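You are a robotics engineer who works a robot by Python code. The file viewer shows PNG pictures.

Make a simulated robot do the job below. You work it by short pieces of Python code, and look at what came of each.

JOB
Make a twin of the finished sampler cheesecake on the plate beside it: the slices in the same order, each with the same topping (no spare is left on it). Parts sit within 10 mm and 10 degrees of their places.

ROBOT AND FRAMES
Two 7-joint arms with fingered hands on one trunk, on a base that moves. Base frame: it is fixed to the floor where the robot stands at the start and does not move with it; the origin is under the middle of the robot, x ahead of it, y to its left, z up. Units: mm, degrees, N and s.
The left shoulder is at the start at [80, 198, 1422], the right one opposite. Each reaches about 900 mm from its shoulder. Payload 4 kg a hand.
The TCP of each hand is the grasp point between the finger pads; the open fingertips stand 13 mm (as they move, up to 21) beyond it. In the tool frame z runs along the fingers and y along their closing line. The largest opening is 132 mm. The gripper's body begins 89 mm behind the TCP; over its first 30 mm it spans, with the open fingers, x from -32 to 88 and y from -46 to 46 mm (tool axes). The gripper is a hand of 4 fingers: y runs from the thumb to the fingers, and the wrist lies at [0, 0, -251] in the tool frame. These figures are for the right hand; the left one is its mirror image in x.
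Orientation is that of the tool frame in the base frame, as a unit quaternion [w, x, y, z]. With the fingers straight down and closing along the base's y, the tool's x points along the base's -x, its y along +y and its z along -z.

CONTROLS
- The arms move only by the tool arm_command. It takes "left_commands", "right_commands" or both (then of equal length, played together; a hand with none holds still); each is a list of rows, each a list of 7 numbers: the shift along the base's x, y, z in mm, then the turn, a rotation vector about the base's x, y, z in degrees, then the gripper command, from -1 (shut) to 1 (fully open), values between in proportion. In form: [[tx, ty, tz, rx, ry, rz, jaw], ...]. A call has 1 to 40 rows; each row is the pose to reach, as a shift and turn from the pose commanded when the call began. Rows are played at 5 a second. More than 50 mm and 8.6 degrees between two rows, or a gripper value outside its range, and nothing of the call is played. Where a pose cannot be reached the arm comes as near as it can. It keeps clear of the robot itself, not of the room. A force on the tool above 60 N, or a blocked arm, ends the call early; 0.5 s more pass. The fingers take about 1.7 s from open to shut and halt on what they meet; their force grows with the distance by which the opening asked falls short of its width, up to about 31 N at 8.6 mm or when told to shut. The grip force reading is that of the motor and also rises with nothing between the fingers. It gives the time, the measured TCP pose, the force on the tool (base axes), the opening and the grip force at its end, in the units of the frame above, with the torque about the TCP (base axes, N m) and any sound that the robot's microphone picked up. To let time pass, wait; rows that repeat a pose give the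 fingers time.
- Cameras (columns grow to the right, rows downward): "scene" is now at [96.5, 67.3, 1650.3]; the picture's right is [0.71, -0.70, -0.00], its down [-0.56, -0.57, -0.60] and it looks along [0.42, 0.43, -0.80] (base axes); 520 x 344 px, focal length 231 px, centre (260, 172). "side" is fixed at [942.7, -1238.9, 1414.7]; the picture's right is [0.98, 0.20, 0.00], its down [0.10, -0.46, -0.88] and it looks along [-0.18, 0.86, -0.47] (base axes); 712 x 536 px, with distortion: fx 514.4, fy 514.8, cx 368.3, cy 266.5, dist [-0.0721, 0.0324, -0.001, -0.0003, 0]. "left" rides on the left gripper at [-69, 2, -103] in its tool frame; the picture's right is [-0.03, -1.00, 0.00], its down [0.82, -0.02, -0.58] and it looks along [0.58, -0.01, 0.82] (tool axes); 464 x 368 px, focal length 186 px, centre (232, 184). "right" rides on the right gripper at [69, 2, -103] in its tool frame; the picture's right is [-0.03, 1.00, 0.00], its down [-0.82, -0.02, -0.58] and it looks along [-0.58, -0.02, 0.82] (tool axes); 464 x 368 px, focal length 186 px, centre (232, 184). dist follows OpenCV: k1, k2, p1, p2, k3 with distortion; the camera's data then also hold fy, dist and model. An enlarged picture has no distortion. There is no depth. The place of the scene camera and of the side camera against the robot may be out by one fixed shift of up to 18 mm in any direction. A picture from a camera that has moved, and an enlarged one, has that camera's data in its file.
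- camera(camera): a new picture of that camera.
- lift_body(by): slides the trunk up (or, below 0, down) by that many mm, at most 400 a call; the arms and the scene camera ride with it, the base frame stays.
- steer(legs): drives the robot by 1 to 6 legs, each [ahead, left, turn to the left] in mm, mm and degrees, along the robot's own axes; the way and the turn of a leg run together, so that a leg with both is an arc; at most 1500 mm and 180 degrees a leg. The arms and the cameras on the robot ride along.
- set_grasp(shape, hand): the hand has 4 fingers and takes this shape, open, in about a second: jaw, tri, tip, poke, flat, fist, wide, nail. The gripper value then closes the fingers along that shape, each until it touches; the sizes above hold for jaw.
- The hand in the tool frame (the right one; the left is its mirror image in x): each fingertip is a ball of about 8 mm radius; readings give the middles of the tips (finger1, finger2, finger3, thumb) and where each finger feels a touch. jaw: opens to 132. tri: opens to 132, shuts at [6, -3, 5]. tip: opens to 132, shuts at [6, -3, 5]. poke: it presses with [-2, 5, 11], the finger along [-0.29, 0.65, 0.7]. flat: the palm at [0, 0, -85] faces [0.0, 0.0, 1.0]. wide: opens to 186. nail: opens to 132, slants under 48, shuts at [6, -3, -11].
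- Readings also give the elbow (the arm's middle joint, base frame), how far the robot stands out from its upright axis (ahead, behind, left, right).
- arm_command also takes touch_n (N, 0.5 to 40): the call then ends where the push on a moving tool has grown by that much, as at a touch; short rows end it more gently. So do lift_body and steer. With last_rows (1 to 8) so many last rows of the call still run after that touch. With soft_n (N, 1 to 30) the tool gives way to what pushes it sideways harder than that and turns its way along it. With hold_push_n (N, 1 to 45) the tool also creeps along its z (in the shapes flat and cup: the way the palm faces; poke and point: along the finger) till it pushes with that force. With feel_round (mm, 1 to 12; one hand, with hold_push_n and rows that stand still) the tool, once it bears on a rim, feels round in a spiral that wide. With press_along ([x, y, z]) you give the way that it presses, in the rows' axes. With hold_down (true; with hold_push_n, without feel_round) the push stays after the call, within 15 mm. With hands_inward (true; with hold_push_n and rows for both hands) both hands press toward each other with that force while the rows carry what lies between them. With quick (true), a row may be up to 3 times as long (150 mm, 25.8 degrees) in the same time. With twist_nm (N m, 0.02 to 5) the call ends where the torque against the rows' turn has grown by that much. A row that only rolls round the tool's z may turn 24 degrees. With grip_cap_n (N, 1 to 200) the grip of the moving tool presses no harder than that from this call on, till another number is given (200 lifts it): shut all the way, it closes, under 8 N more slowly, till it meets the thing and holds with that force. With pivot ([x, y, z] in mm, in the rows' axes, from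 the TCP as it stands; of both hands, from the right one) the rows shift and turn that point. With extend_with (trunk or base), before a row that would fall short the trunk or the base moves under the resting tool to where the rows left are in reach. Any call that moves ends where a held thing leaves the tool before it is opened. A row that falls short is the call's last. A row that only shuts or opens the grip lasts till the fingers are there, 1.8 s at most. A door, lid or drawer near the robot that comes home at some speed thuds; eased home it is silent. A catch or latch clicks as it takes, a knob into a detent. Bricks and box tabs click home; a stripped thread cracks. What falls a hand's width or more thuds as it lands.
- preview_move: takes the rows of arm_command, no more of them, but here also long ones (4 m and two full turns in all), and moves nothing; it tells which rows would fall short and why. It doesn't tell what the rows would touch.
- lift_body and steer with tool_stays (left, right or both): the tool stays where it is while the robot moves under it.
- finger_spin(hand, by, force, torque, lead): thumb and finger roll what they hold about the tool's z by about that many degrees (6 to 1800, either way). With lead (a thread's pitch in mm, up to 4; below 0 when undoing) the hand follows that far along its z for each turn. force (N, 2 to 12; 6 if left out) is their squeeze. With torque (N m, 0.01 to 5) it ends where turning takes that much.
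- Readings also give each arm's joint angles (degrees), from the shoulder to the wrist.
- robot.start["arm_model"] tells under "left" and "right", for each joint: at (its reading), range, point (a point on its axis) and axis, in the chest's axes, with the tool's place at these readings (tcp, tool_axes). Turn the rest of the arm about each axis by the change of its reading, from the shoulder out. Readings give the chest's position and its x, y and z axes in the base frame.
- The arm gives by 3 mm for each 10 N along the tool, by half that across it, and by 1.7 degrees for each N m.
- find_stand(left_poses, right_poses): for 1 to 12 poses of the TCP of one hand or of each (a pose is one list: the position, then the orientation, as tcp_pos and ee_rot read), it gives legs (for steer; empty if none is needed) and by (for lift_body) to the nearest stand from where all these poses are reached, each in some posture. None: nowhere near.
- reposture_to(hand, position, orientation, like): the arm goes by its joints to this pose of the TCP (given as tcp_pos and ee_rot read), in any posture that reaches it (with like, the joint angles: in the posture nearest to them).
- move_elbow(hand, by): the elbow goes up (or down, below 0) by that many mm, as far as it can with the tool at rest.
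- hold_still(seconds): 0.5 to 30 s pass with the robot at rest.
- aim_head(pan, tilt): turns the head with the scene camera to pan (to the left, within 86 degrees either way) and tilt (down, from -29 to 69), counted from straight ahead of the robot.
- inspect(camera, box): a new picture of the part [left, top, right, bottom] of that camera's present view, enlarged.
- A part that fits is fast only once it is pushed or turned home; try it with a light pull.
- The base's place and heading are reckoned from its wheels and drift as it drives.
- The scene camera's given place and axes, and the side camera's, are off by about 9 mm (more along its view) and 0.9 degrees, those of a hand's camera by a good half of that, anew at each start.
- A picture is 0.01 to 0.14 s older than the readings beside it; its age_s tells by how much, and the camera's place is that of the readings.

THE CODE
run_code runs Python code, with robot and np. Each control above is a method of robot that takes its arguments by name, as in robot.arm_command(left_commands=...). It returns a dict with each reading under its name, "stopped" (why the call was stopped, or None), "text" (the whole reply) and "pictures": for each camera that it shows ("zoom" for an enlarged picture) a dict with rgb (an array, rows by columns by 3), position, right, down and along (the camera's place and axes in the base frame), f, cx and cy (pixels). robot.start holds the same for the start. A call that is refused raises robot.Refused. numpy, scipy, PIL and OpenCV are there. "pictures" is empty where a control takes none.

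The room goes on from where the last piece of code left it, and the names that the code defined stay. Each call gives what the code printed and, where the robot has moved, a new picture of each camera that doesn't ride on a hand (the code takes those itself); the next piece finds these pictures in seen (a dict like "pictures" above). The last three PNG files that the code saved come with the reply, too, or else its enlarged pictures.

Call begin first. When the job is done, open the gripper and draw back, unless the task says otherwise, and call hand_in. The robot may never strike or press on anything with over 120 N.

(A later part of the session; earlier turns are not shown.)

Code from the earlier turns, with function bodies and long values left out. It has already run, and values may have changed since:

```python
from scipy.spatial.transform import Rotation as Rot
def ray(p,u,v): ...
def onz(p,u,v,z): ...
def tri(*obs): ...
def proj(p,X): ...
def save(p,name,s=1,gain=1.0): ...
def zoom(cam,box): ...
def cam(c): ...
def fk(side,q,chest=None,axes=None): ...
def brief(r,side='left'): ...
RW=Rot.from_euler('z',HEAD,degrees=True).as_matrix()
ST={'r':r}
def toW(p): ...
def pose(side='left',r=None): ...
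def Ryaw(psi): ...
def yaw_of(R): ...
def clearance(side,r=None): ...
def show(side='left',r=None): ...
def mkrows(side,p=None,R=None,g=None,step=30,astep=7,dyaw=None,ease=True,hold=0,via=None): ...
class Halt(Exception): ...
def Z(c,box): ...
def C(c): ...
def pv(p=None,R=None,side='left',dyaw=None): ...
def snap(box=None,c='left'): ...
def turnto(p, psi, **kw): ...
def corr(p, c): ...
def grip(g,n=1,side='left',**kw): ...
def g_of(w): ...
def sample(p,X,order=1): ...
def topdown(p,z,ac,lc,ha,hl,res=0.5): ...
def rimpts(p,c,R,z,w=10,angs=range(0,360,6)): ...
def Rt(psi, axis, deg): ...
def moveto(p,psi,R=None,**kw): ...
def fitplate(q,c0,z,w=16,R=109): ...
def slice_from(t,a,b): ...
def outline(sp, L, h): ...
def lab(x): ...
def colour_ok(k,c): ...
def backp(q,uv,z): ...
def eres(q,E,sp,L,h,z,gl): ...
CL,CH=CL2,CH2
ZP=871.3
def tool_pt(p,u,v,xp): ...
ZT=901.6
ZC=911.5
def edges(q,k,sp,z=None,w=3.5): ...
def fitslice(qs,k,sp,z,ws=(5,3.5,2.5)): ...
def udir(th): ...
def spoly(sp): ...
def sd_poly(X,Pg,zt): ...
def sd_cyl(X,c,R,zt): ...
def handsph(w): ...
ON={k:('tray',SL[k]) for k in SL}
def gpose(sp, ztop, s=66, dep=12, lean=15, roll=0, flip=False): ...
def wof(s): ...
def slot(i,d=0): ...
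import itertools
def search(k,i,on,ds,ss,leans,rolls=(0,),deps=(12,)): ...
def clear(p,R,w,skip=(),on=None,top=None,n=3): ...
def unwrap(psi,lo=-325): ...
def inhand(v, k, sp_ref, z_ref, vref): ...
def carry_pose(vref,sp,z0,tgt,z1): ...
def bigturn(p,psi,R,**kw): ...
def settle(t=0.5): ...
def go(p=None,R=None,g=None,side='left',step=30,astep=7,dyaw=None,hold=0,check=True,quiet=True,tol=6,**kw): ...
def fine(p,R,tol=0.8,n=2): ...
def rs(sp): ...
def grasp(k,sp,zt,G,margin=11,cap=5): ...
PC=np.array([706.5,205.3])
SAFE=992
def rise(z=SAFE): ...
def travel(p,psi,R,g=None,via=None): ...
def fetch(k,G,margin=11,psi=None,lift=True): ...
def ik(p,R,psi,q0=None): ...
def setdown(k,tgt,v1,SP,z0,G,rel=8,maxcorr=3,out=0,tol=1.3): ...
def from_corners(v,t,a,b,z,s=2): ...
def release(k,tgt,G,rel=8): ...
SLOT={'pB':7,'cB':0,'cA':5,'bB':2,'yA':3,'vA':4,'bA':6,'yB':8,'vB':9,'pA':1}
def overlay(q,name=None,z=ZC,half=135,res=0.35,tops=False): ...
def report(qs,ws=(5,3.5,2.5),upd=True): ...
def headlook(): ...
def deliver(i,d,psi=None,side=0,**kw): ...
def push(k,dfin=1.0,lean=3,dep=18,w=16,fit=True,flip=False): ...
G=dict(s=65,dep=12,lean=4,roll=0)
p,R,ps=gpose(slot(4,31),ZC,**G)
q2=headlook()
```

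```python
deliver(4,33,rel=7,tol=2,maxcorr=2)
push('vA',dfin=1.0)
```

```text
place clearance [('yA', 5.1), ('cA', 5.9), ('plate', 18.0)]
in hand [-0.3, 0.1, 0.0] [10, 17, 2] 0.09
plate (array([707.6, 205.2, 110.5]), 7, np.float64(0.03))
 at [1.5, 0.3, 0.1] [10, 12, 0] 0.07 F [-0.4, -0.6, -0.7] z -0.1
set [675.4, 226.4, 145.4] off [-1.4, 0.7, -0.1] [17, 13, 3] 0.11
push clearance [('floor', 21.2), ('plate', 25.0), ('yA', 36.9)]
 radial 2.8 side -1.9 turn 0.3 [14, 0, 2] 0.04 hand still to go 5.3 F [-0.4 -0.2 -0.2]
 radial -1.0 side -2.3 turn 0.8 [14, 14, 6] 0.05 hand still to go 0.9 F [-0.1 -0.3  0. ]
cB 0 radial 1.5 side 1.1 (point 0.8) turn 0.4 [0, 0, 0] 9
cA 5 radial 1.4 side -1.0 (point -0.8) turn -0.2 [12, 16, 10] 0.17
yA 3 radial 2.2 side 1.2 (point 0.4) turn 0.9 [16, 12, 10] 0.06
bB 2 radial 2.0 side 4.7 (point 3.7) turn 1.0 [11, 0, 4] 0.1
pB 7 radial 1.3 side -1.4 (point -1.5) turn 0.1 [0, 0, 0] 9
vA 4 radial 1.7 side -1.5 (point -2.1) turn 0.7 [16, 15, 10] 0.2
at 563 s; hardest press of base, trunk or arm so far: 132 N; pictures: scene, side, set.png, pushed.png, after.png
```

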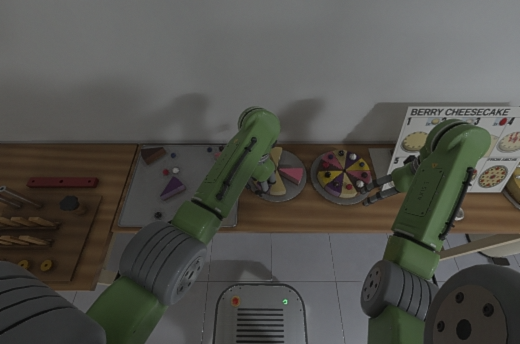

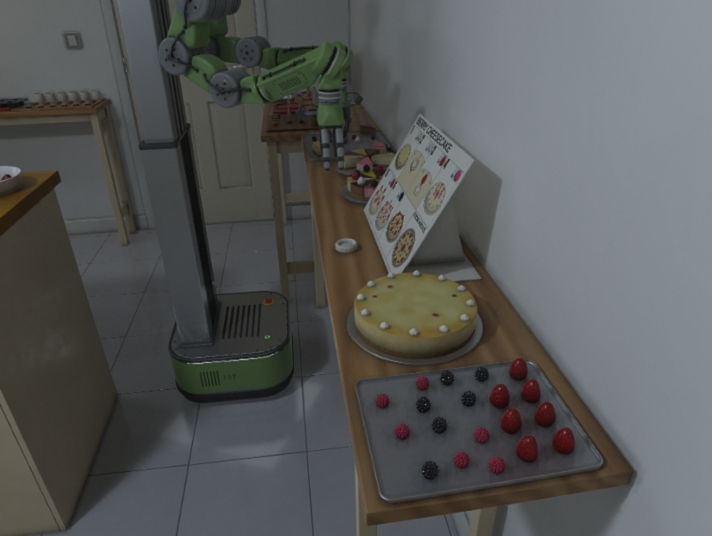

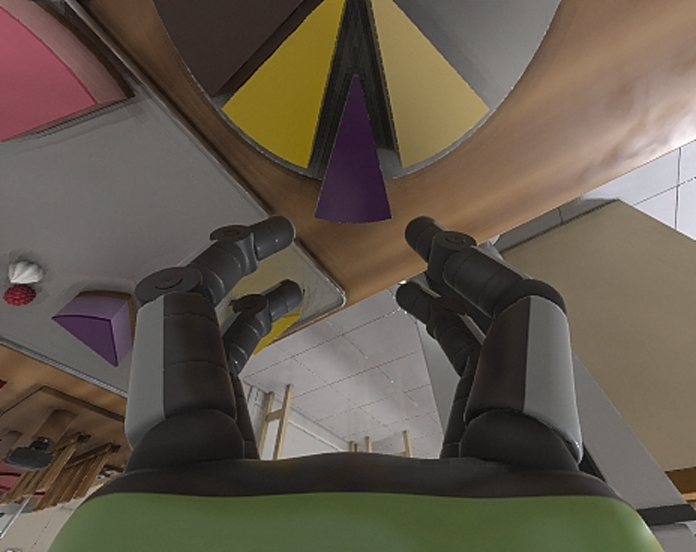

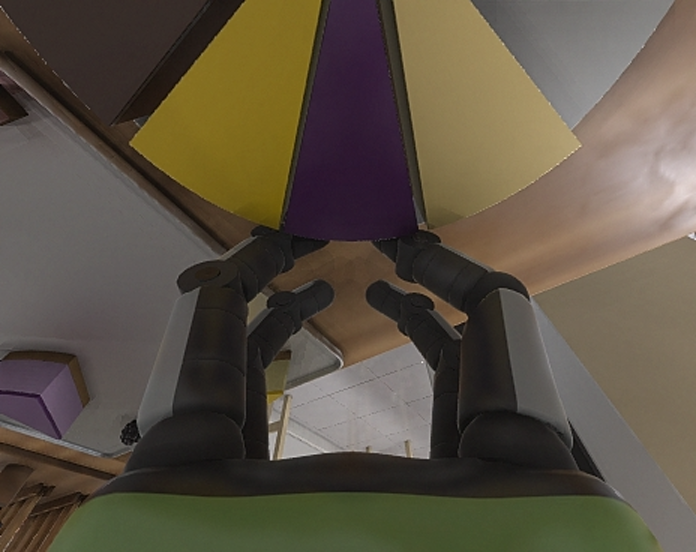

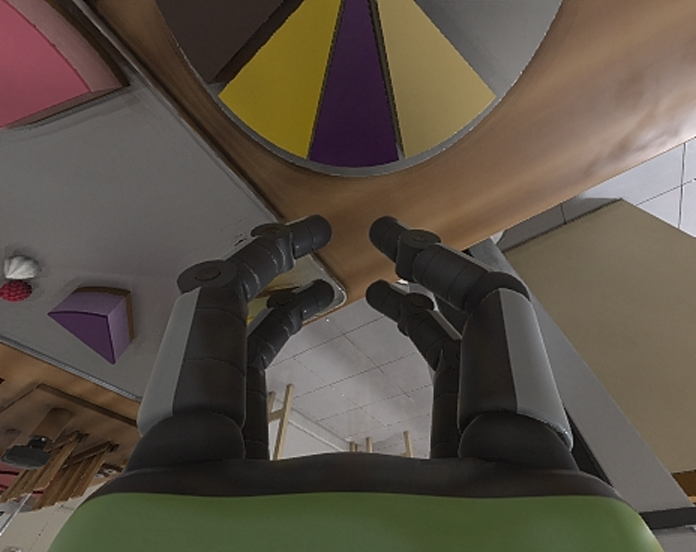

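```python
for G in [dict(s=65,dep=12,lean=0,roll=0),dict(s=65,dep=12,lean=4,roll=0)]:
    p,R,ps=gpose(ON['bA'][1],ZT,**G);print(clear(p,R,wof(65)+10,skip=('bA',)),ik(p+[0,0,90],R,unwrap(ps)),ik(p,R,unwrap(ps)))
    p,R,ps=gpose(slot(6,33),ZC,**G);print(clear(p,R,wof(65)+8,skip=('bA',)),ik(p+[0,0,80],R,unwrap(ps)),ik(p,R,unwrap(ps)))
    G=dict(G,flip=True)
    p,R,ps=gpose(ON['bA'][1],ZT,**G);print('flip',clear(p,R,wof(65)+10,skip=('bA',)),ik(p+[0,0,90],R,unwrap(ps)),ik(p,R,unwrap(ps)))
    p,R,ps=gpose(slot(6,33),ZC,**G);print('flip',clear(p,R,wof(65)+8,skip=('bA',)),ik(p+[0,0,80],R,unwrap(ps)),ik(p,R,unwrap(ps)))
```

```text
[('floor', 17.3), ('wall', 25.2), ('rasp1', 46.2)] ([25, 37, 45, 8, 35, -108, 38], 0.0) ([25, 45, 23, 10, 27, -92, 31], 0.1)
[('pB', 7.5), ('cA', 8.1), ('plate', 17.9)] ([-41, 4, 78, 13, 39, -117, -152], 0.0) ([-41, 6, 68, 10, 31, -101, -160], 0.0)
flip [('floor', 17.3), ('wall', 25.2), ('rasp1', 46.2)] ([25, 37, 45, 8, 35, -108, -142], 0.0) ([25, 45, 23, 10, 27, -92, -149], 0.1)
flip [('pB', 7.5), ('cA', 8.1), ('plate', 17.9)] ([-41, 4, 78, 13, 39, -117, 28], 0.0) ([-41, 6, 68, 10, 31, -101, 20], 0.0)
[('floor', 17.3), ('wall', 23.3), ('rasp1', 46.0)] ([23, 37, 44, 8, 31, -109, 40], 0.0) ([23, 45, 22, 10, 24, -92, 34], 0.1)
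[('pB', 7.3), ('cA', 7.7), ('plate', 17.9)] ([-39, 5, 77, 12, 44, -118, -153], 0.0) ([-39, 8, 67, 9, 36, -102, -162], 0.0)
flip [('floor', 17.3), ('wall', 23.3), ('rasp1', 46.0)] ([23, 37, 44, 8, 31, -109, -140], 0.0) ([23, 45, 22, 10, 24, -92, -146], 0.1)
flip [('pB', 7.3), ('cA', 7.7), ('plate', 17.9)] ([-39, 5, 77, 12, 44, -118, 27], 0.0) ([-39, 8, 67, 9, 36, -102, 18], 0.0)
at 563 s; hardest press of base, trunk or arm so far: 132 N; pictures: none, as the robot has not moved
```

```python
G=dict(s=65,dep=12,lean=2,roll=0)
fetch('bA',G,margin=12)
q2=headlook();report(q2);overlay(q2,'ov')
```

```text
bA seen [801.6, 627.8, 115.5] diff [-3.2, 2.8, -2.8] [17, 15, 9] 0.11
grasp clearance [('floor', 17.3), ('wall', 23.2), ('rasp1', 49.7)]
held [803.2, 626.8, 115.3] [13, 6, 5] 0.23
t582.5 left W [764.6 703.5 895. ] yaw -64.7 zax [-0.017  0.029 -0.999] F [ 0.4 -0.8  0.5] open 25.9 gf 6.2 q [24, 43, 21, 15, 27, -96, 30] clr 244 stop None
  >> left_touch: [[-17.0, 23.2, 5.0], -, -, [-16.4, -22.2, 4.9]]
in hand [0.1, 0.2, 0.1] [13, 13, 6] 0.16 gf 8.2
cB 0 radial 1.5 side 1.1 (point 0.8) turn 0.3 [17, 17, 10] 0.18
cA 5 radial 2.1 side -1.2 (point -1.2) turn 0.0 [17, 17, 4] 0.1
yA 3 radial 2.7 side 1.3 (point 0.7) turn 0.6 [17, 17, 10] 0.09
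bB 2 radial 2.6 side 0.9 (point 1.7) turn -0.9 [5, 9, 10] 0.13
pB 7 radial 1.2 side -1.5 (point -1.5) turn 0.1 [17, 17, 10] 0.11
vA 4 radial 1.8 side -1.7 (point -1.9) turn 0.2 [0, 12, 0] 0.05
at 587 s; hardest press of base, trunk or arm so far: 132 N; pictures: scene, side, hover.png, held.png, ov.png
```

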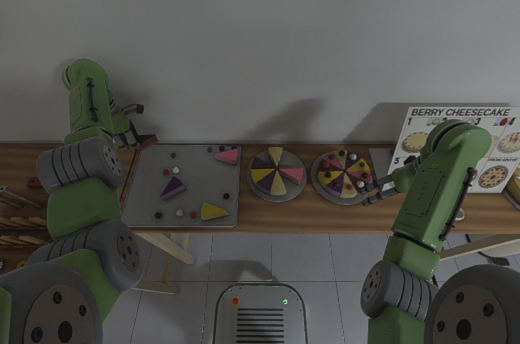

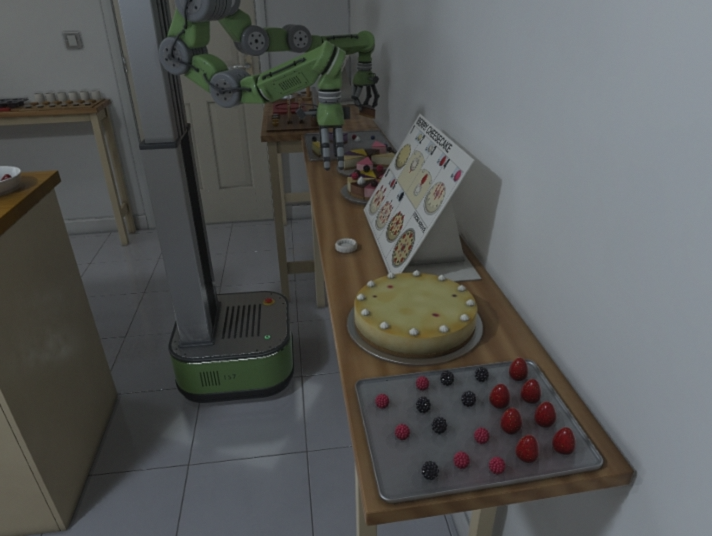

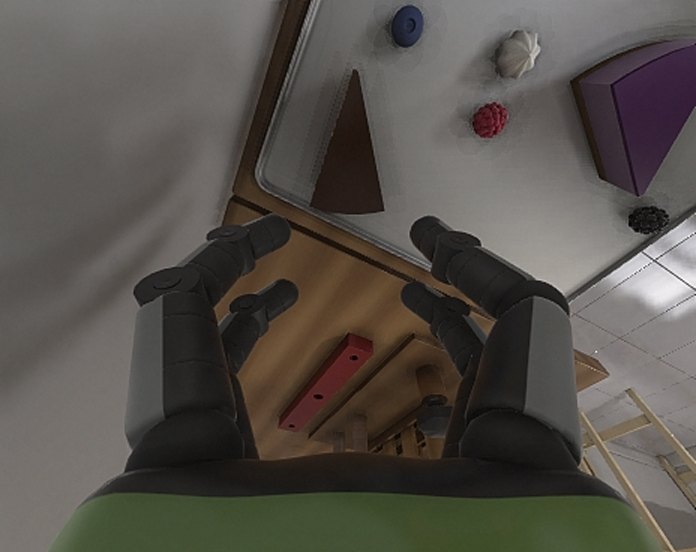

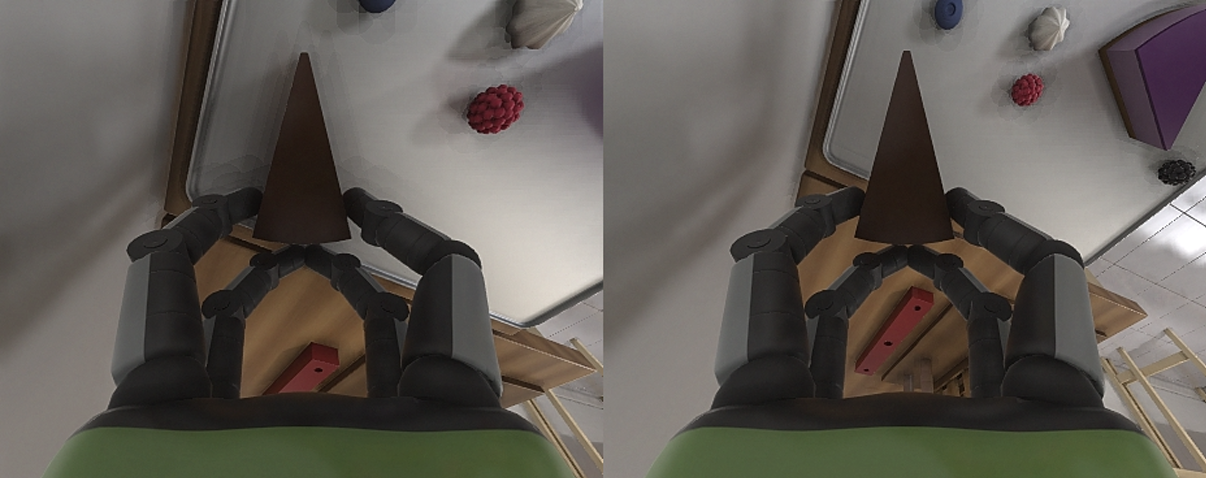

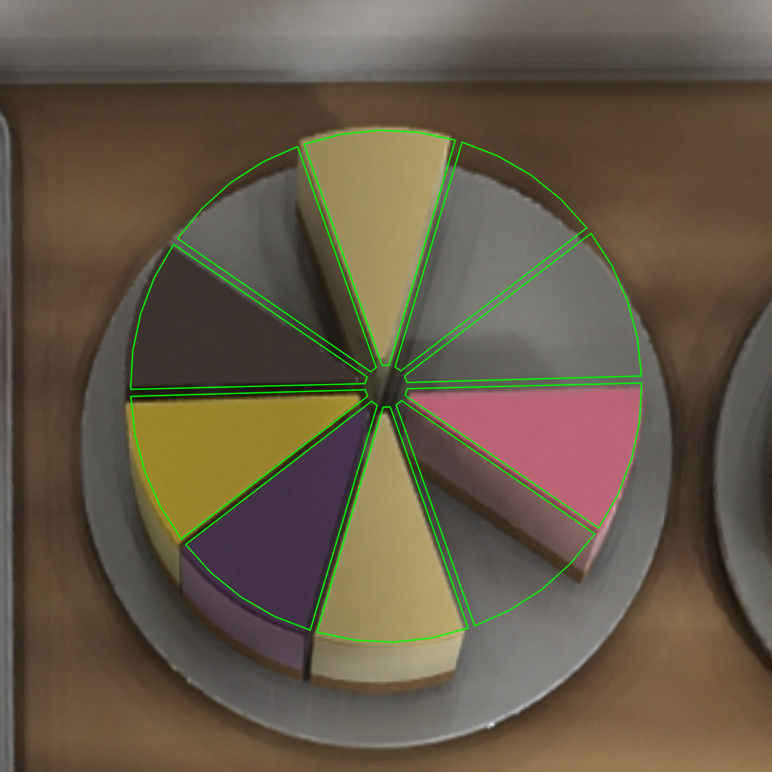

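```python
deliver(6,31,side=-1,rel=7,tol=2,maxcorr=2)
push('bA',dfin=1.0,fit=False)
```

```text
place clearance [('cA', 7.8), ('pB', 8.5), ('plate', 17.6)]
in hand [0.2, 0.3, 0.2] [14, 13, 8] 0.18
plate (array([707.1, 206.7, 111.2]), 8, np.float64(0.05))
 at [-0.3, -1.5, 0.2] [14, 17, 2] 0.14 F [1.0, 0.0, 0.3] z -1.0
set [679.4, 183.8, 218.1] off [0.4, -1.6, 0.6] [16, 17, 10] 0.53
push clearance [('floor', 21.2), ('plate', 22.8), ('pB', 34.7)]
 radial 3.8 side 2.8 turn -2.1 [12, 13, 7] 0.5 hand still to go 4.7 F [-0.4  0.1 -1.3]
 radial -8.5 side 0.9 turn 0.2 [13, 13, 0] 0.02 hand still to go 1.6 F [ 0.3 -1.2 -0.1]
 radial -3.3 side -1.4 turn 1.7 [15, 15, 9] 1.0 hand still to go -0.6 F [ 0.3 -0.5  0.2]
cB 0 radial 1.5 side 1.1 (point 0.8) turn 0.3 [0, 0, 0] 9
cA 5 radial 0.5 side -0.2 (point -0.8) turn 0.6 [16, 12, 10] 0.24
yA 3 radial 2.7 side 1.3 (point 0.7) turn 0.6 [0, 0, 0] 9
bA 6 radial -2.5 side 0.2 (point 2.7) turn -2.5 [16, 15, 10] 0.96
bB 2 radial 2.6 side 0.9 (point 1.7) turn -0.9 [0, 0, 0] 9
pB 7 radial 1.2 side -0.2 (point 0.1) turn -0.3 [13, 16, 10] 0.24
vA 4 radial 1.7 side -1.5 (point -2.1) turn 0.7 [0, 0, 0] 9
at 636 s; hardest press of base, trunk or arm so far: 132 N; pictures: scene, side, set.png, pushed.png, after.png
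```

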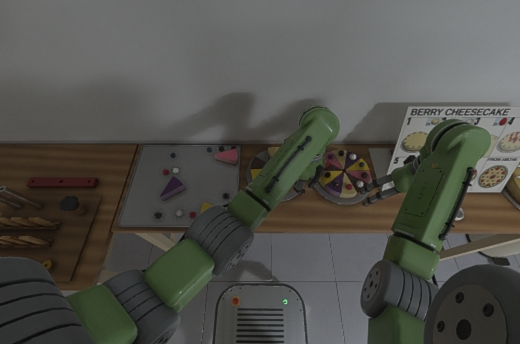

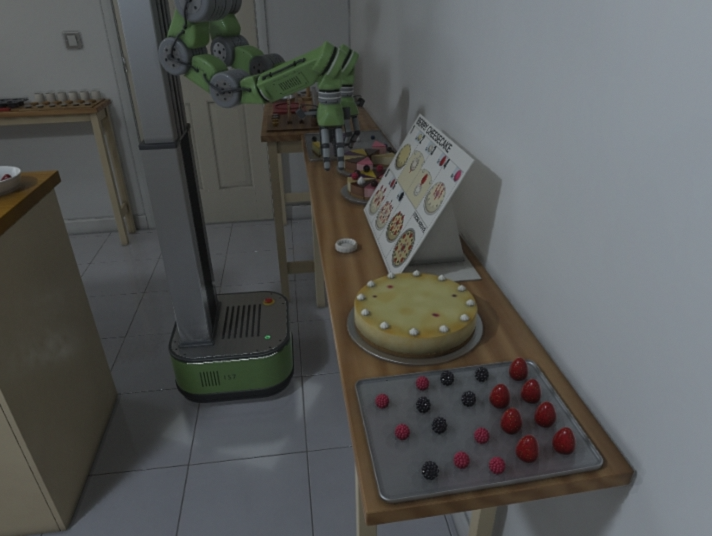

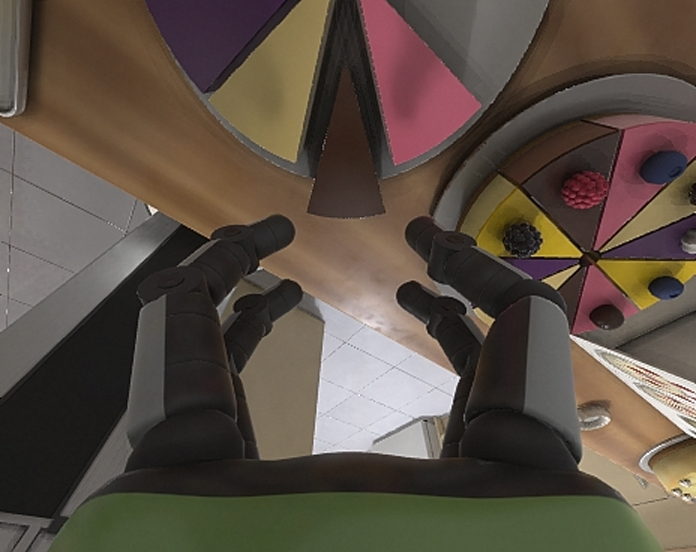

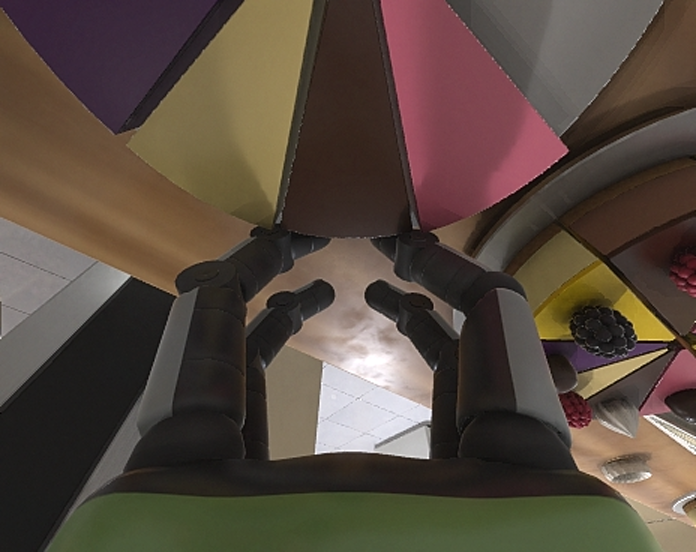

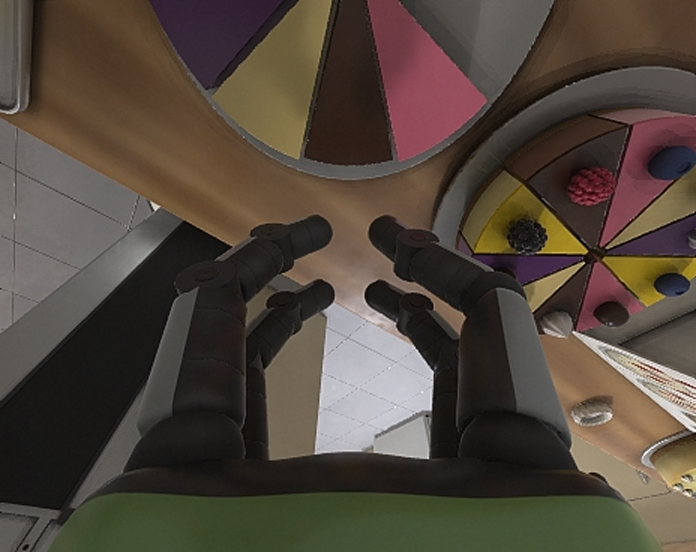

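```python
for k_ in ('bA',): ON[k_]=('plate',slot(6,0))
def sidepose(sp,sb,dep=11,lean=11,sg=1,w=131):
    # fully open hand, closing line radial; the outer two fingers push, the inner two hover over the cake
    u=udir(sp[2]);v=np.cross([0,0,1],u);psi=sp[2]-90*sg
    R=Rot.from_rotvec(v*np.radians(lean)).as_matrix()@Ryaw(psi)
    c=np.r_[sp[:2],ZC-dep]+u*sb
    return c-R@np.array([0,sg*(w/2+8),5]),R,psi
on=dict(ON)
for k,i in [('yB',8),('vB',9),('pA',1)]:
    print(k,i)
    o=search(k,i,on,[24,27,30],[66,69],[4,12,20],[0],[11])
    for t in o[:4]: print('   ',t)
    d=27
    for lean in (3,15,25):
        p,R,ps=gpose(slot(i,d),ZC,s=98,dep=14,lean=lean);print('   simple',lean,clear(p,R,10,skip=(k,),on=on,n=2))
    for sg in (1,-1):
        p,R,ps=sidepose(slot(i,d),98,sg=sg);p2,_,_=sidepose(slot(i,1),92.5,sg=sg)
        print('   side',sg,unwrap(ps),clear(p,R,131,skip=(k,),on=on),clear(p2,R,131,skip=(k,),on=on),ik(p,R,unwrap(ps)),ik(p+[0,0,80],R,unwrap(ps)))
    on[k]=('plate',slot(i,1))
```

```text
yB 8
    (1.9, 30, 66, 20, 0, 11, ('floor', 18.4), ('model', 1.9))
    (1.6, 24, 69, 12, 0, 11, ('rasp2', 16.6), ('pB', 1.6))
    (1.4, 27, 69, 20, 0, 11, ('floor', 18.4), ('model', 1.4))
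    (1.3, 27, 66, 12, 0, 11, ('rasp2', 17.3), ('pB', 1.3))
   simple 3 [('model', -11.6), ('mtop', -6.6)]
   simple 15 [('model', -7.8), ('mtop', -3.0)]
   simple 25 [('model', -4.8), ('mtop', 0.3)]
   side 1 -160.5 [('bB', 6.8), ('vA', 6.8), ('cA', 7.2)] [('pB', 6.8), ('bB', 6.8), ('vA', 6.8)] ([-35, 69, -12, 19, 25, -102, -3], 3.5) ([-35, 52, 19, 21, 37, -125, 8], 0.0)
   side -1 19.5 [('bB', 6.8), ('vA', 6.8), ('cA', 7.2)] [('pB', 6.8), ('bB', 6.8), ('vA', 6.8)] ([-35, 69, -12, 19, 25, -102, 177], 3.5) ([-35, 52, 19, 21, 37, -125, 188], 0.0)
vB 9
    (5.2, 30, 69, 20, 0, 11, ('floor', 18.4), ('cB', 5.2))
    (4.9, 30, 69, 12, 0, 11, ('ros1', 17.2), ('wall', 4.9))
    (4.3, 27, 69, 12, 0, 11, ('ros1', 17.2), ('cB', 4.3))
    (3.9, 30, 66, 12, 0, 11, ('ros1', 18.3), ('cB', 3.9))
   simple 3 [('wall', -20.4), ('plate', 22.3)]
   simple 15 [('wall', -10.1), ('plate', 22.6)]
   simple 25 [('wall', -3.3), ('yB', 22.5)]
   side 1 -124.5 [('wall', 4.1), ('cA', 6.8), ('yA', 6.8)] [('yB', 6.5), ('cA', 6.8), ('yA', 6.8)] ([-29, 69, -12, 19, 31, -102, 27], 19.4) ([-29, 76, -11, 19, 37, -115, 33], 1.6)
   side -1 -304.5 [('wall', 4.1), ('cA', 6.8), ('yA', 6.8)] [('yB', 6.5), ('cA', 6.8), ('yA', 6.8)] ([-29, 69, -12, 19, 31, -102, -153], 19.5) ([-29, 76, -11, 19, 37, -115, -147], 1.6)
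pA 1
    (3.2, 30, 66, 12, 0, 11, ('choc2', 3.7), ('bB', 3.2))
    (3.1, 30, 69, 20, 0, 11, ('choc2', 3.1), ('bB', 4.5))
    (3.0, 27, 69, 12, 0, 11, ('choc2', 3.0), ('bB', 3.5))
    (3.0, 30, 69, 12, 0, 11, ('choc2', 3.0), ('bB', 6.2))
   simple 3 [('wall', -17.3), ('plate', 22.3)]
   simple 15 [('wall', -7.3), ('plate', 22.6)]
   simple 25 [('wall', 0.2), ('cB', 21.7)]
   side 1 -52.5 [('cA', 6.8), ('pB', 6.8), ('yB', 7.4)] [('cB', 5.2), ('cA', 6.8), ('pB', 6.8)] ([-19, 41, 22, 22, 45, -111, 92], 0.0) ([-19, 36, 34, 27, 57, -130, 105], 0.0)
   side -1 -232.5 [('cA', 6.8), ('pB', 6.8), ('yB', 7.4)] [('cB', 5.2), ('cA', 6.8), ('pB', 6.8)] ([-19, 41, 22, 22, 45, -111, -88], 0.0) ([-19, 36, 34, 27, 57, -130, -75], 0.0)
at 636 s; hardest press of base, trunk or arm so far: 132 N; pictures: none, as the robot has not moved
```

```python
out=[]
for d,sd_,s_,le in itertools.product([22,25,28],[3,6],[67,70],[10,18]):
    t=slot(8,d);t[:2]+=udir(t[2]+90)[:2]*sd_
    p,R,ps=gpose(t,ZC,s=s_,dep=11,lean=le);c=clear(p,R,wof(s_)+7,skip=('yB',),n=2);out.append((c[0][1],d,sd_,s_,le,c))
for o in sorted(out,key=lambda t:-t[0])[:6]: print(o)
G=dict(s=68,dep=11,lean=16,roll=0)
p,R,ps=gpose(ON['yB'][1],ZT,**G);print(clear(p,R,wof(68)+10,skip=('yB',)),ik(p+[0,0,90],R,unwrap(ps)),ik(p,R,unwrap(ps)))
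p,R,ps=gpose(slot(8,25),ZC,**G);print(ik(p+[0,0,90],R,unwrap(ps)),ik(p,R,unwrap(ps)))
```

```text
(2.4, 28, 3, 67, 10, [('model', 2.4), ('pB', 2.6)])
(2.4, 28, 6, 70, 18, [('model', 2.4), ('pB', 2.8)])
(1.9, 25, 3, 70, 10, [('model', 1.9), ('pB', 3.0)])
(1.8, 25, 6, 70, 10, [('pB', 1.8), ('model', 3.4)])
(1.6, 28, 6, 67, 10, [('pB', 1.6), ('model', 3.9)])
(1.2, 25, 3, 70, 18, [('pB', 1.2), ('model', 3.1)])
[('floor', 18.4), ('rasp2', 18.7), ('black2', 38.0)] ([-13, -31, 59, 88, 57, -165, 75], 0.0) ([-13, -32, 56, 78, 30, -129, 52], 0.0)
([-31, 29, 39, 31, 43, -106, -95], 0.0) ([-31, 33, 28, 25, 36, -87, -106], 0.0)
at 636 s; hardest press of base, trunk or arm so far: 132 N; pictures: none, as the robot has not moved
```

```python
def rise(z=None):
    z=SAFE if z is None else z
    p0,Ra=pose()
    if p0[2]<z-3: go([p0[0],p0[1],z],Ra)
def fetch(k,G,margin=11,psi=None,h=80):
    sp=ON[k][1];p,R,ps=gpose(sp,ZT,**G);psi=unwrap(ps) if psi is None else psi
    w=wof(G['s'])/np.cos(np.radians(G['roll']))
    travel(p+[0,0,h],psi,R,g=g_of(w+margin))
    v=snap();s2,n,e=fitslice(corr(v,CL),k,sp,ZT);print(k,'seen',rs(s2),'diff',rs(s2-sp),n,e);save(v,'hover',1.5,1.3)
    if np.abs(s2-sp).max()>3.5 or min(n[:2])<4: raise Halt('slice not as expected')
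    ON[k]=('tray',s2)
    v1,SP=grasp(k,s2,ZT,G,margin)
    p0,Ra=pose();go(p0+[0,0,16],Ra,step=5);go(p0+[0,0,h],Ra,step=16)
    v2=snap();s3,n,e=inhand(v2,k,SP,ZT,v1);print('in hand',rs(s3-SP),n,e,'gf',ST['r']['left_finger_force'])
    save(np.hstack([v1['rgb'],v2['rgb']]),'held',1.3,1.3)
    ST['hold']=(k,v1,SP,G)
    if np.abs(s3-SP).max()>4 or e>0.9: raise Halt('slice moved in the hand')
SAFE=968
G=dict(s=68,dep=11,lean=13,roll=0)
fetch('yB',G,margin=11,h=66)
q2=headlook();report(q2);overlay(q2,'ov')
```

```text
left hand would fall short: row 28, 29, 30, 31, 32, 33, 34, 35, 36 (row 28: joint 6, 7 at its end (1 is at the shoulder); short by 3.0 mm and 141.0 degrees; another posture of the arm reaches the last pose; with extend_with the robot looks for a place from which the rows are in reach)
left fingertips at the last pose, as now bent (base frame): [[542.0, 493.0, 959.0], [532.0, 526.0, 967.0], [501.0, 518.0, 967.0], [511.0, 483.0, 958.0]]
Traceback (most recent call last):
  File "code38", line 12, in travel
    bigturn(v_,psi,R,g=g)
    ~~~~~~~^^^^^^^^^^^^^^
  File "code33", line 11, in bigturn
    moveto(p,psi,R,**kw)
    ~~~~~~^^^^^^^^^^^^^^
  File "code20", line 7, in moveto
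    r=go(p,Ryaw(psi) if R is None else R,dyaw=d,**kw);ST['yaw']=psi;return r
  File "code37", line 7, in go
    if not t.startswith('every row is in reach'): print(t);raise Halt('preview')
                                                           ^^^^^^^^^^^^^^^^^^^^^
Halt: preview
at 638 s; hardest press of base, trunk or arm so far: 132 N; pictures: scene, side
```

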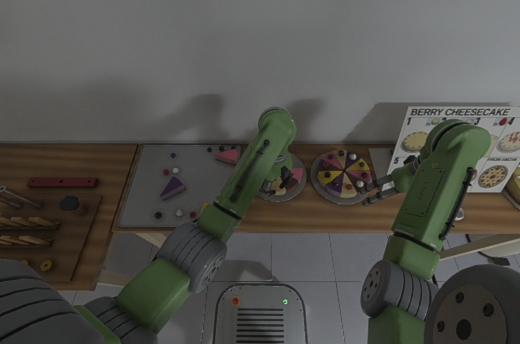

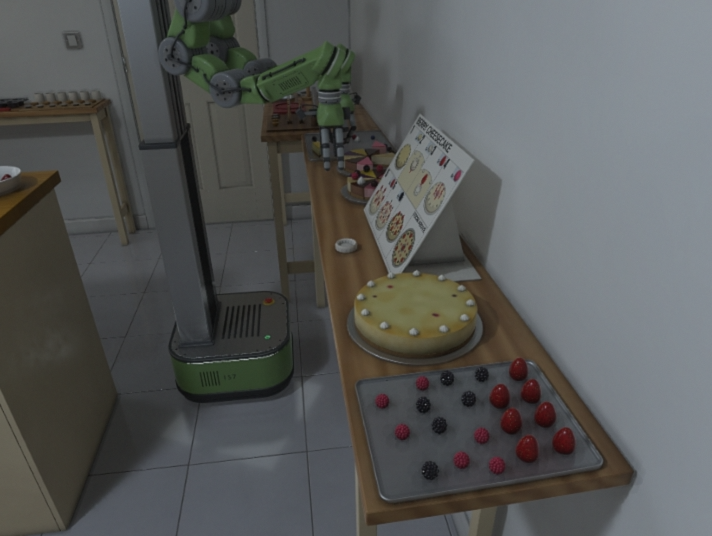

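```python
def bigturn(p,psi,R,**kw):
    d=psi-ST['yaw'];p0,Ra=pose();y0=ST['yaw']
    n=int(np.ceil(abs(d)/150))
    rv=(Rot.from_matrix(R@Ra.T)*Rot.from_euler('z',d,degrees=True).inv()).as_rotvec()
    for j in range(1,n):
        Rm=(Rot.from_rotvec(rv*j/n)*Rot.from_euler('z',d*j/n,degrees=True)).as_matrix()@Ra
        moveto(p0+(np.array(p)-p0)*j/n,y0+d*j/n,Rm,**kw)
    moveto(p,psi,R,**kw)
show();print(ST['yaw'])
fetch('yB',G,margin=11,h=66)
q2=headlook();report(q2);overlay(q2,'ov')
```

```text
t637.6 left W [612.5 220.1 968.3] yaw 37.3 zax [-0.044 -0.031 -0.999] F [0.2 0.2 0.2] open 14.9 gf 0.0 q [-31, -6, 59, 54, 56, -140, -147] clr 205 stop None
-322.5
yB seen [547.6, 367.2, 85.8] diff [-1.1, -0.0, 0.2] [17, 17, 10] 0.13
grasp clearance [('floor', 18.4), ('rasp2', 18.6), ('black2', 38.8)]
held [547.9, 367.1, 85.6] [14, 14, 10] 0.1
t662.1 left W [552.8 450.  899.8] yaw -94.3 zax [ 0.017  0.223 -0.975] F [-0.1 -0.1  0.2] open 24.7 gf 6.7 q [-11, -48, 86, 53, 24, -112, 44] clr 222 stop None
  >> left_touch: [[-16.7, 22.4, 5.6], -, -, [-17.1, -22.5, 6.5]]
in hand [0.5, 0.2, 0.0] [16, 17, 9] 0.32 gf 8.3
cB 0 radial 1.5 side 1.1 (point 0.8) turn 0.3 [17, 17, 10] 0.21
cA 5 radial 1.8 side -1.2 (point -1.2) turn 0.0 [17, 17, 2] 0.07
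yA 3 radial 2.7 side 1.2 (point 0.7) turn 0.6 [17, 17, 10] 0.06
bA 6 radial -6.9 side -1.5 (point -1.7) turn 0.2 [17, 17, 0] 0.06
bB 2 radial 2.5 side 1.0 (point 2.4) turn -1.5 [8, 9, 9] 0.18
pB 7 radial 1.3 side -1.4 (point -1.5) turn 0.1 [17, 17, 10] 0.13
vA 4 radial -3.0 side -0.2 (point -0.6) turn 0.5 [0, 0, 0] 9
at 666 s; hardest press of base, trunk or arm so far: 132 N; pictures: scene, side, hover.png, held.png, ov.png
```

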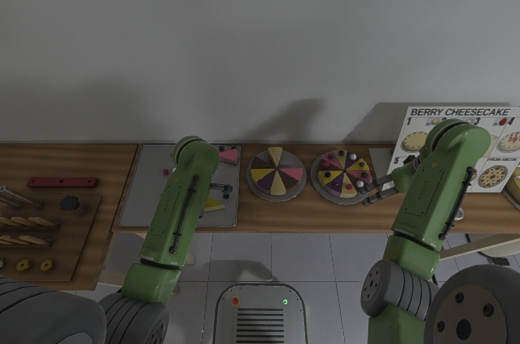

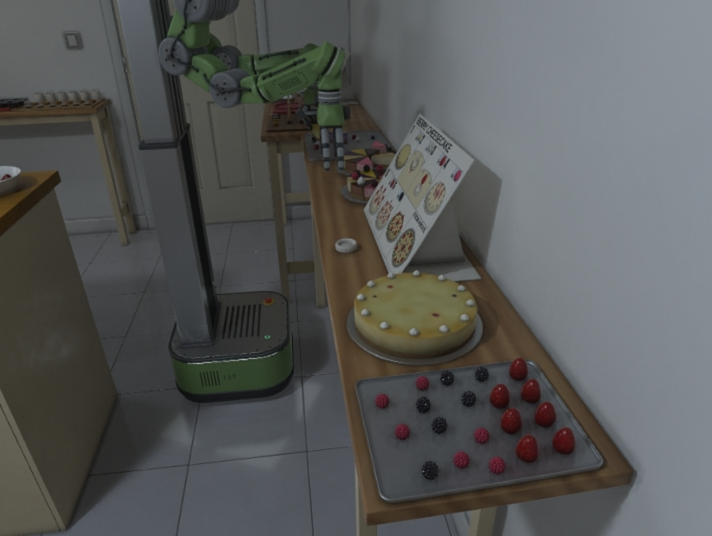

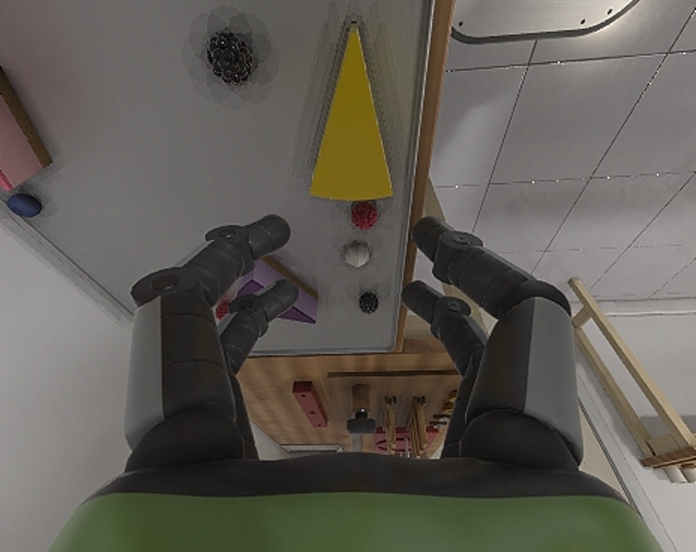

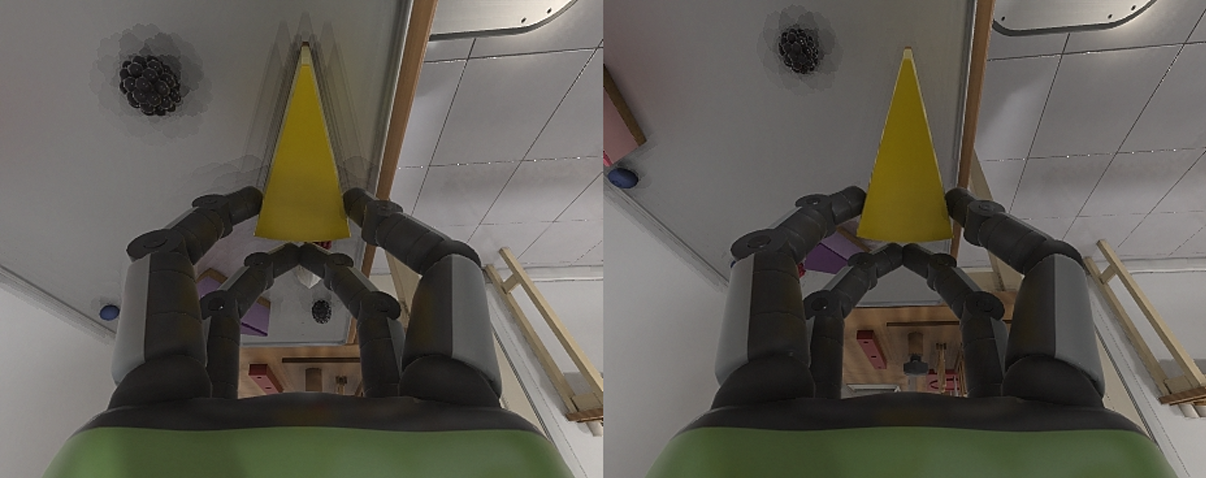

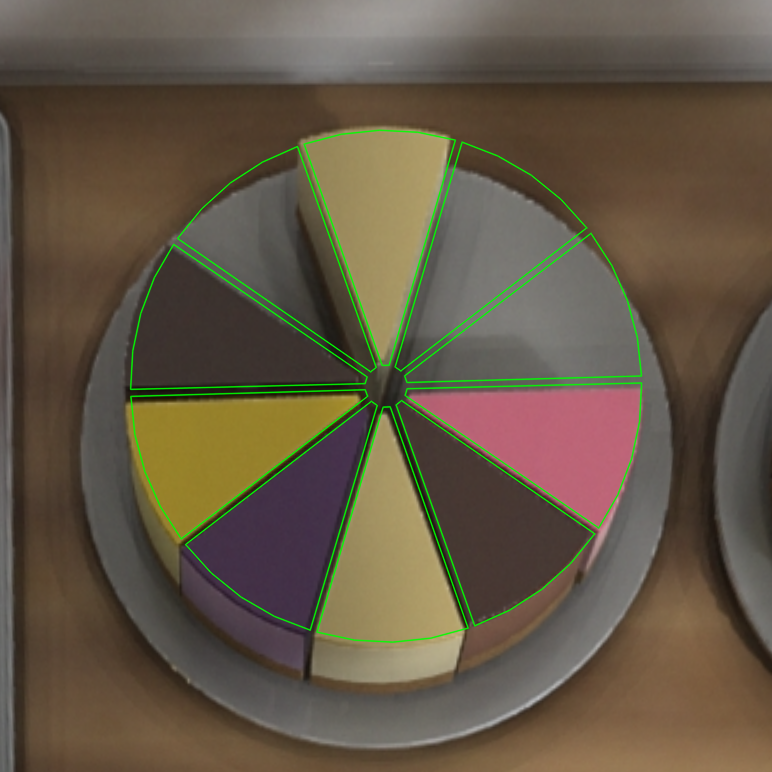

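```python
ON['bA']=('plate',slot(6,0));ON['vA']=('plate',slot(4,1.5));ON['bB']=('plate',slot(2,2))
def report(qs,ws=(5,3.5,2.5),upd=True):
    for k,(wh,sp) in ON.items():
        if wh!='plate': continue
        s2,n,e=fitslice(qs,k,sp,ZC,ws);t=slot(SLOT[k]);u=udir(t[2])[:2];vv=np.array([-u[1],u[0]])
        if min(n[:2])<5: continue
        c=s2[:2]+udir(s2[2])[:2]*56-t[:2]-u*56
        print(k,SLOT[k],'radial %.1f side %.1f (point %.1f) turn %.1f'%(c@u,c@vv,(s2-t)[:2]@vv,(s2[2]-t[2]+180)%360-180),n,e)
        if upd and k[0] not in 'bv' and n[2]>2 and e<0.5: ON[k]=('plate',s2)
deliver(8,27,side=4,rel=5,tol=2.2,maxcorr=1)
```

```text
place clearance [('pB', 0.2), ('model', 5.6), ('mtop', 14.0)]
in hand [0.6, -0.4, 0.2] [13, 17, 4] 0.17
plate (array([706.8, 203.5, 109.6]), 9, np.float64(0.05))
t682.3 left W [749.6  99.9 913.4] yaw 109.1 zax [ 0.071 -0.214 -0.974] F [-1.2  0.  -1.7] open 23.9 gf 8.2 q [-32, 39, 24, 21, 34, -88, -105] clr 141 stop None
  >> left_touch: [[-17.8, 22.8, 6.6], -, -, [-16.9, -21.3, 4.1]]
Traceback (most recent call last):
  File "code60", line 11, in <module>
    deliver(8,27,side=4,rel=5,tol=2.2,maxcorr=1)
    ~~~~~~~^^^^^^^^^^^^^^^^^^^^^^^^^^^^^^^^^^^^^
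  File "code49", line 14, in deliver
    v=setdown(k,tgt,v1,SP,ZT,G,**kw);save(v,'set',1.5,1.3)
  File "code42", line 5, in setdown
    go(pt+[0,0,4],Rg,step=6,touch_n=3)
    ~~^^^^^^^^^^^^^^^^^^^^^^^^^^^^^^^^
  File "code37", line 11, in go
    if 'leant' in r['text'] or clearance(side)<145: show(side);raise Halt('trunk')
                                                               ^^^^^^^^^^^^^^^^^^^
Halt: trunk
at 682 s; hardest press of base, trunk or arm so far: 132 N; pictures: scene, side, over.png
```

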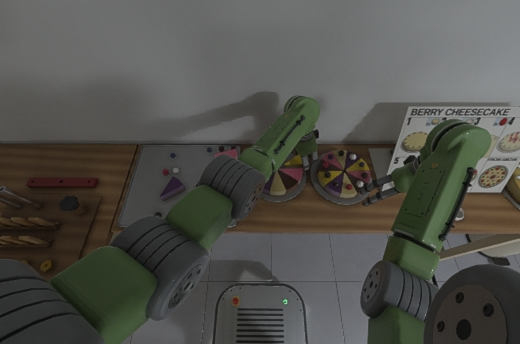

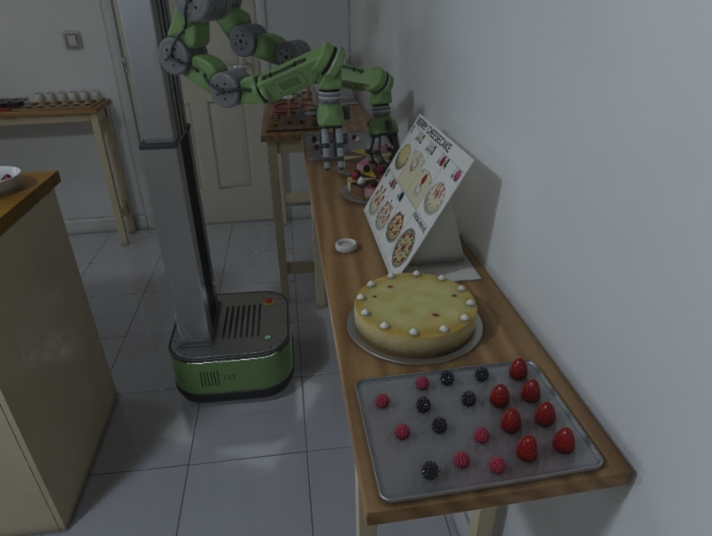

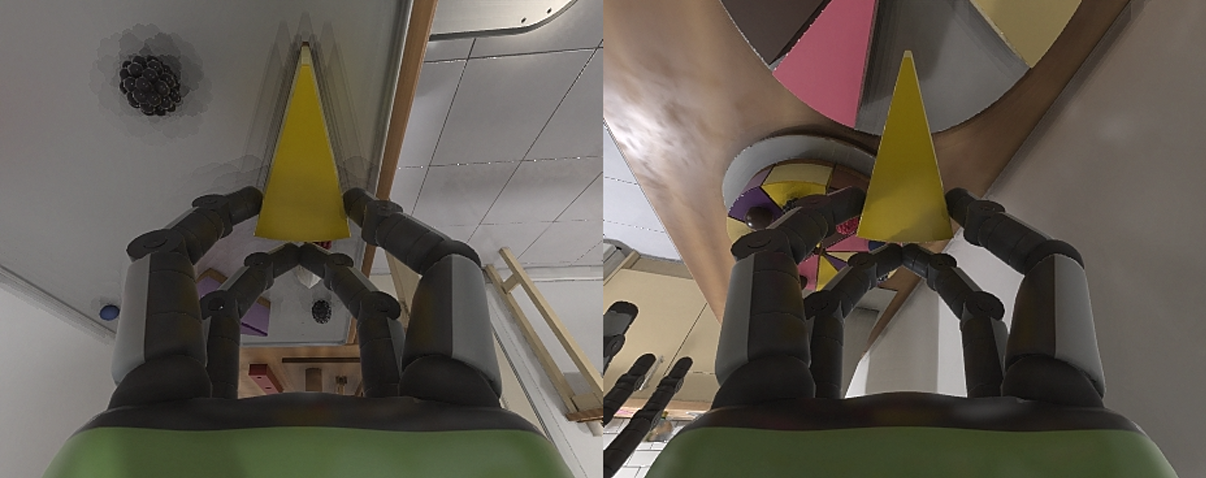

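```python
def clearance(side,r=None):
    r=r or ST['r'];p=fk(side,r[side+'_joint angles'])[2][2]
    return abs(p[1])+max(0,p[0]-60)
k,v1,SP,G=ST['hold'];tgt=slot(8,29);tgt[:2]+=udir(tgt[2]+90)[:2]*4
pt,Rg=carry_pose(v1,SP,ZT,tgt,ZC);print(clear(pt,Rg,wof(68)+5,skip=(k,)))
v=setdown(k,tgt,v1,SP,ZT,G,rel=5,tol=2.2,maxcorr=1);save(v,'set',1.5,1.3)
```

```text
[('pB', 2.0), ('model', 4.2), ('mtop', 12.3)]
 at [0.2, 0.5, 0.0] [10, 13, 3] 0.22 F [0.3, -0.4, -1.0] z 0.1
set [720.6, 176.2, 289.7] off [-0.4, -0.3, 0.2] [17, 17, 2] 0.04
at 691 s; hardest press of base, trunk or arm so far: 132 N; pictures: scene, side, set.png
```

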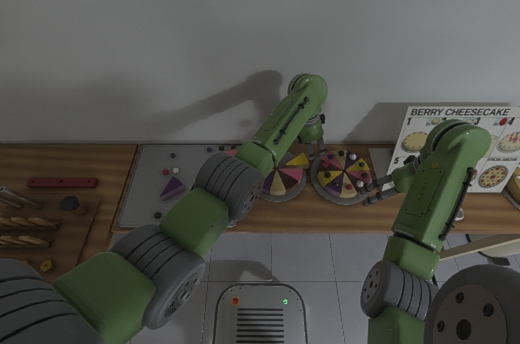

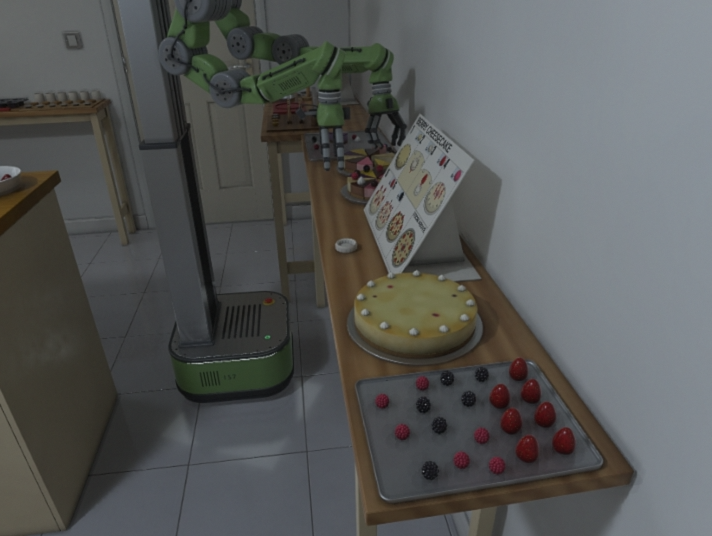

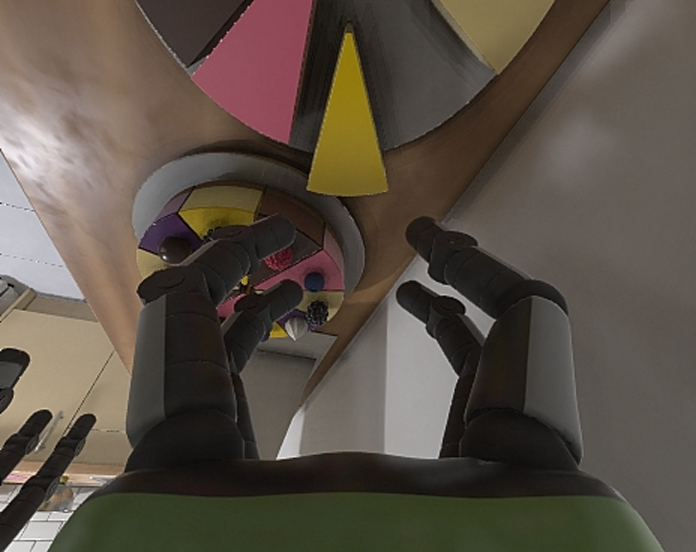

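```python
SAFE=985
travel([690,400,985],-270,Rt(-270,[1,0,0],-10))
def clearR(p,R,w,**kw): return clear(p,R@np.diag([-1,1,1]),w,**kw)
k='yB';sp=ON[k][1];SB=np.sqrt(94.3**2-18**2)
pr,Rr,ps=sidepose(sp,SB+5,dep=11,lean=11,sg=-1);print(pr.round(),ps%360,clearR(pr,Rr,131,skip=(k,),n=9))
go([600,60,1000],Ryaw(10),side='right',quiet=False)
go(pr+[0,0,55],Rr,side='right',quiet=False)
save(C('right'),'r',1.5,1.3);save(C('left'),'l',1.5,1.3)
```

```text
[729. 151. 919.] 19.701991802041164 [('vA', 6.8), ('bB', 6.9), ('cA', 7.3), ('yA', 10.0), ('cB', 13.4), ('bA', 13.6), ('model', 15.1), ('pB', 17.8), ('mtop', 23.6)]
t698.9 right W [ 601.4   60.9 1000.1] yaw 10.0 zax [ 0.002 -0.    -1.   ] F [ 1.  -0.3 -0.7] open 131.7 gf 0.2 q [0, -30, 75, 68, 118, 150, 18] clr 198 stop None
t701.3 right W [729.4 150.9 974.1] yaw 19.6 zax [-0.064  0.18  -0.982] F [ 0.2  0.3 -0.3] open 131.7 gf 0.2 q [-5, 12, 45, 48, 139, 138, 26] clr 250 stop None
at 701 s; hardest press of base, trunk or arm so far: 132 N; pictures: scene, side, r.png, l.png
```

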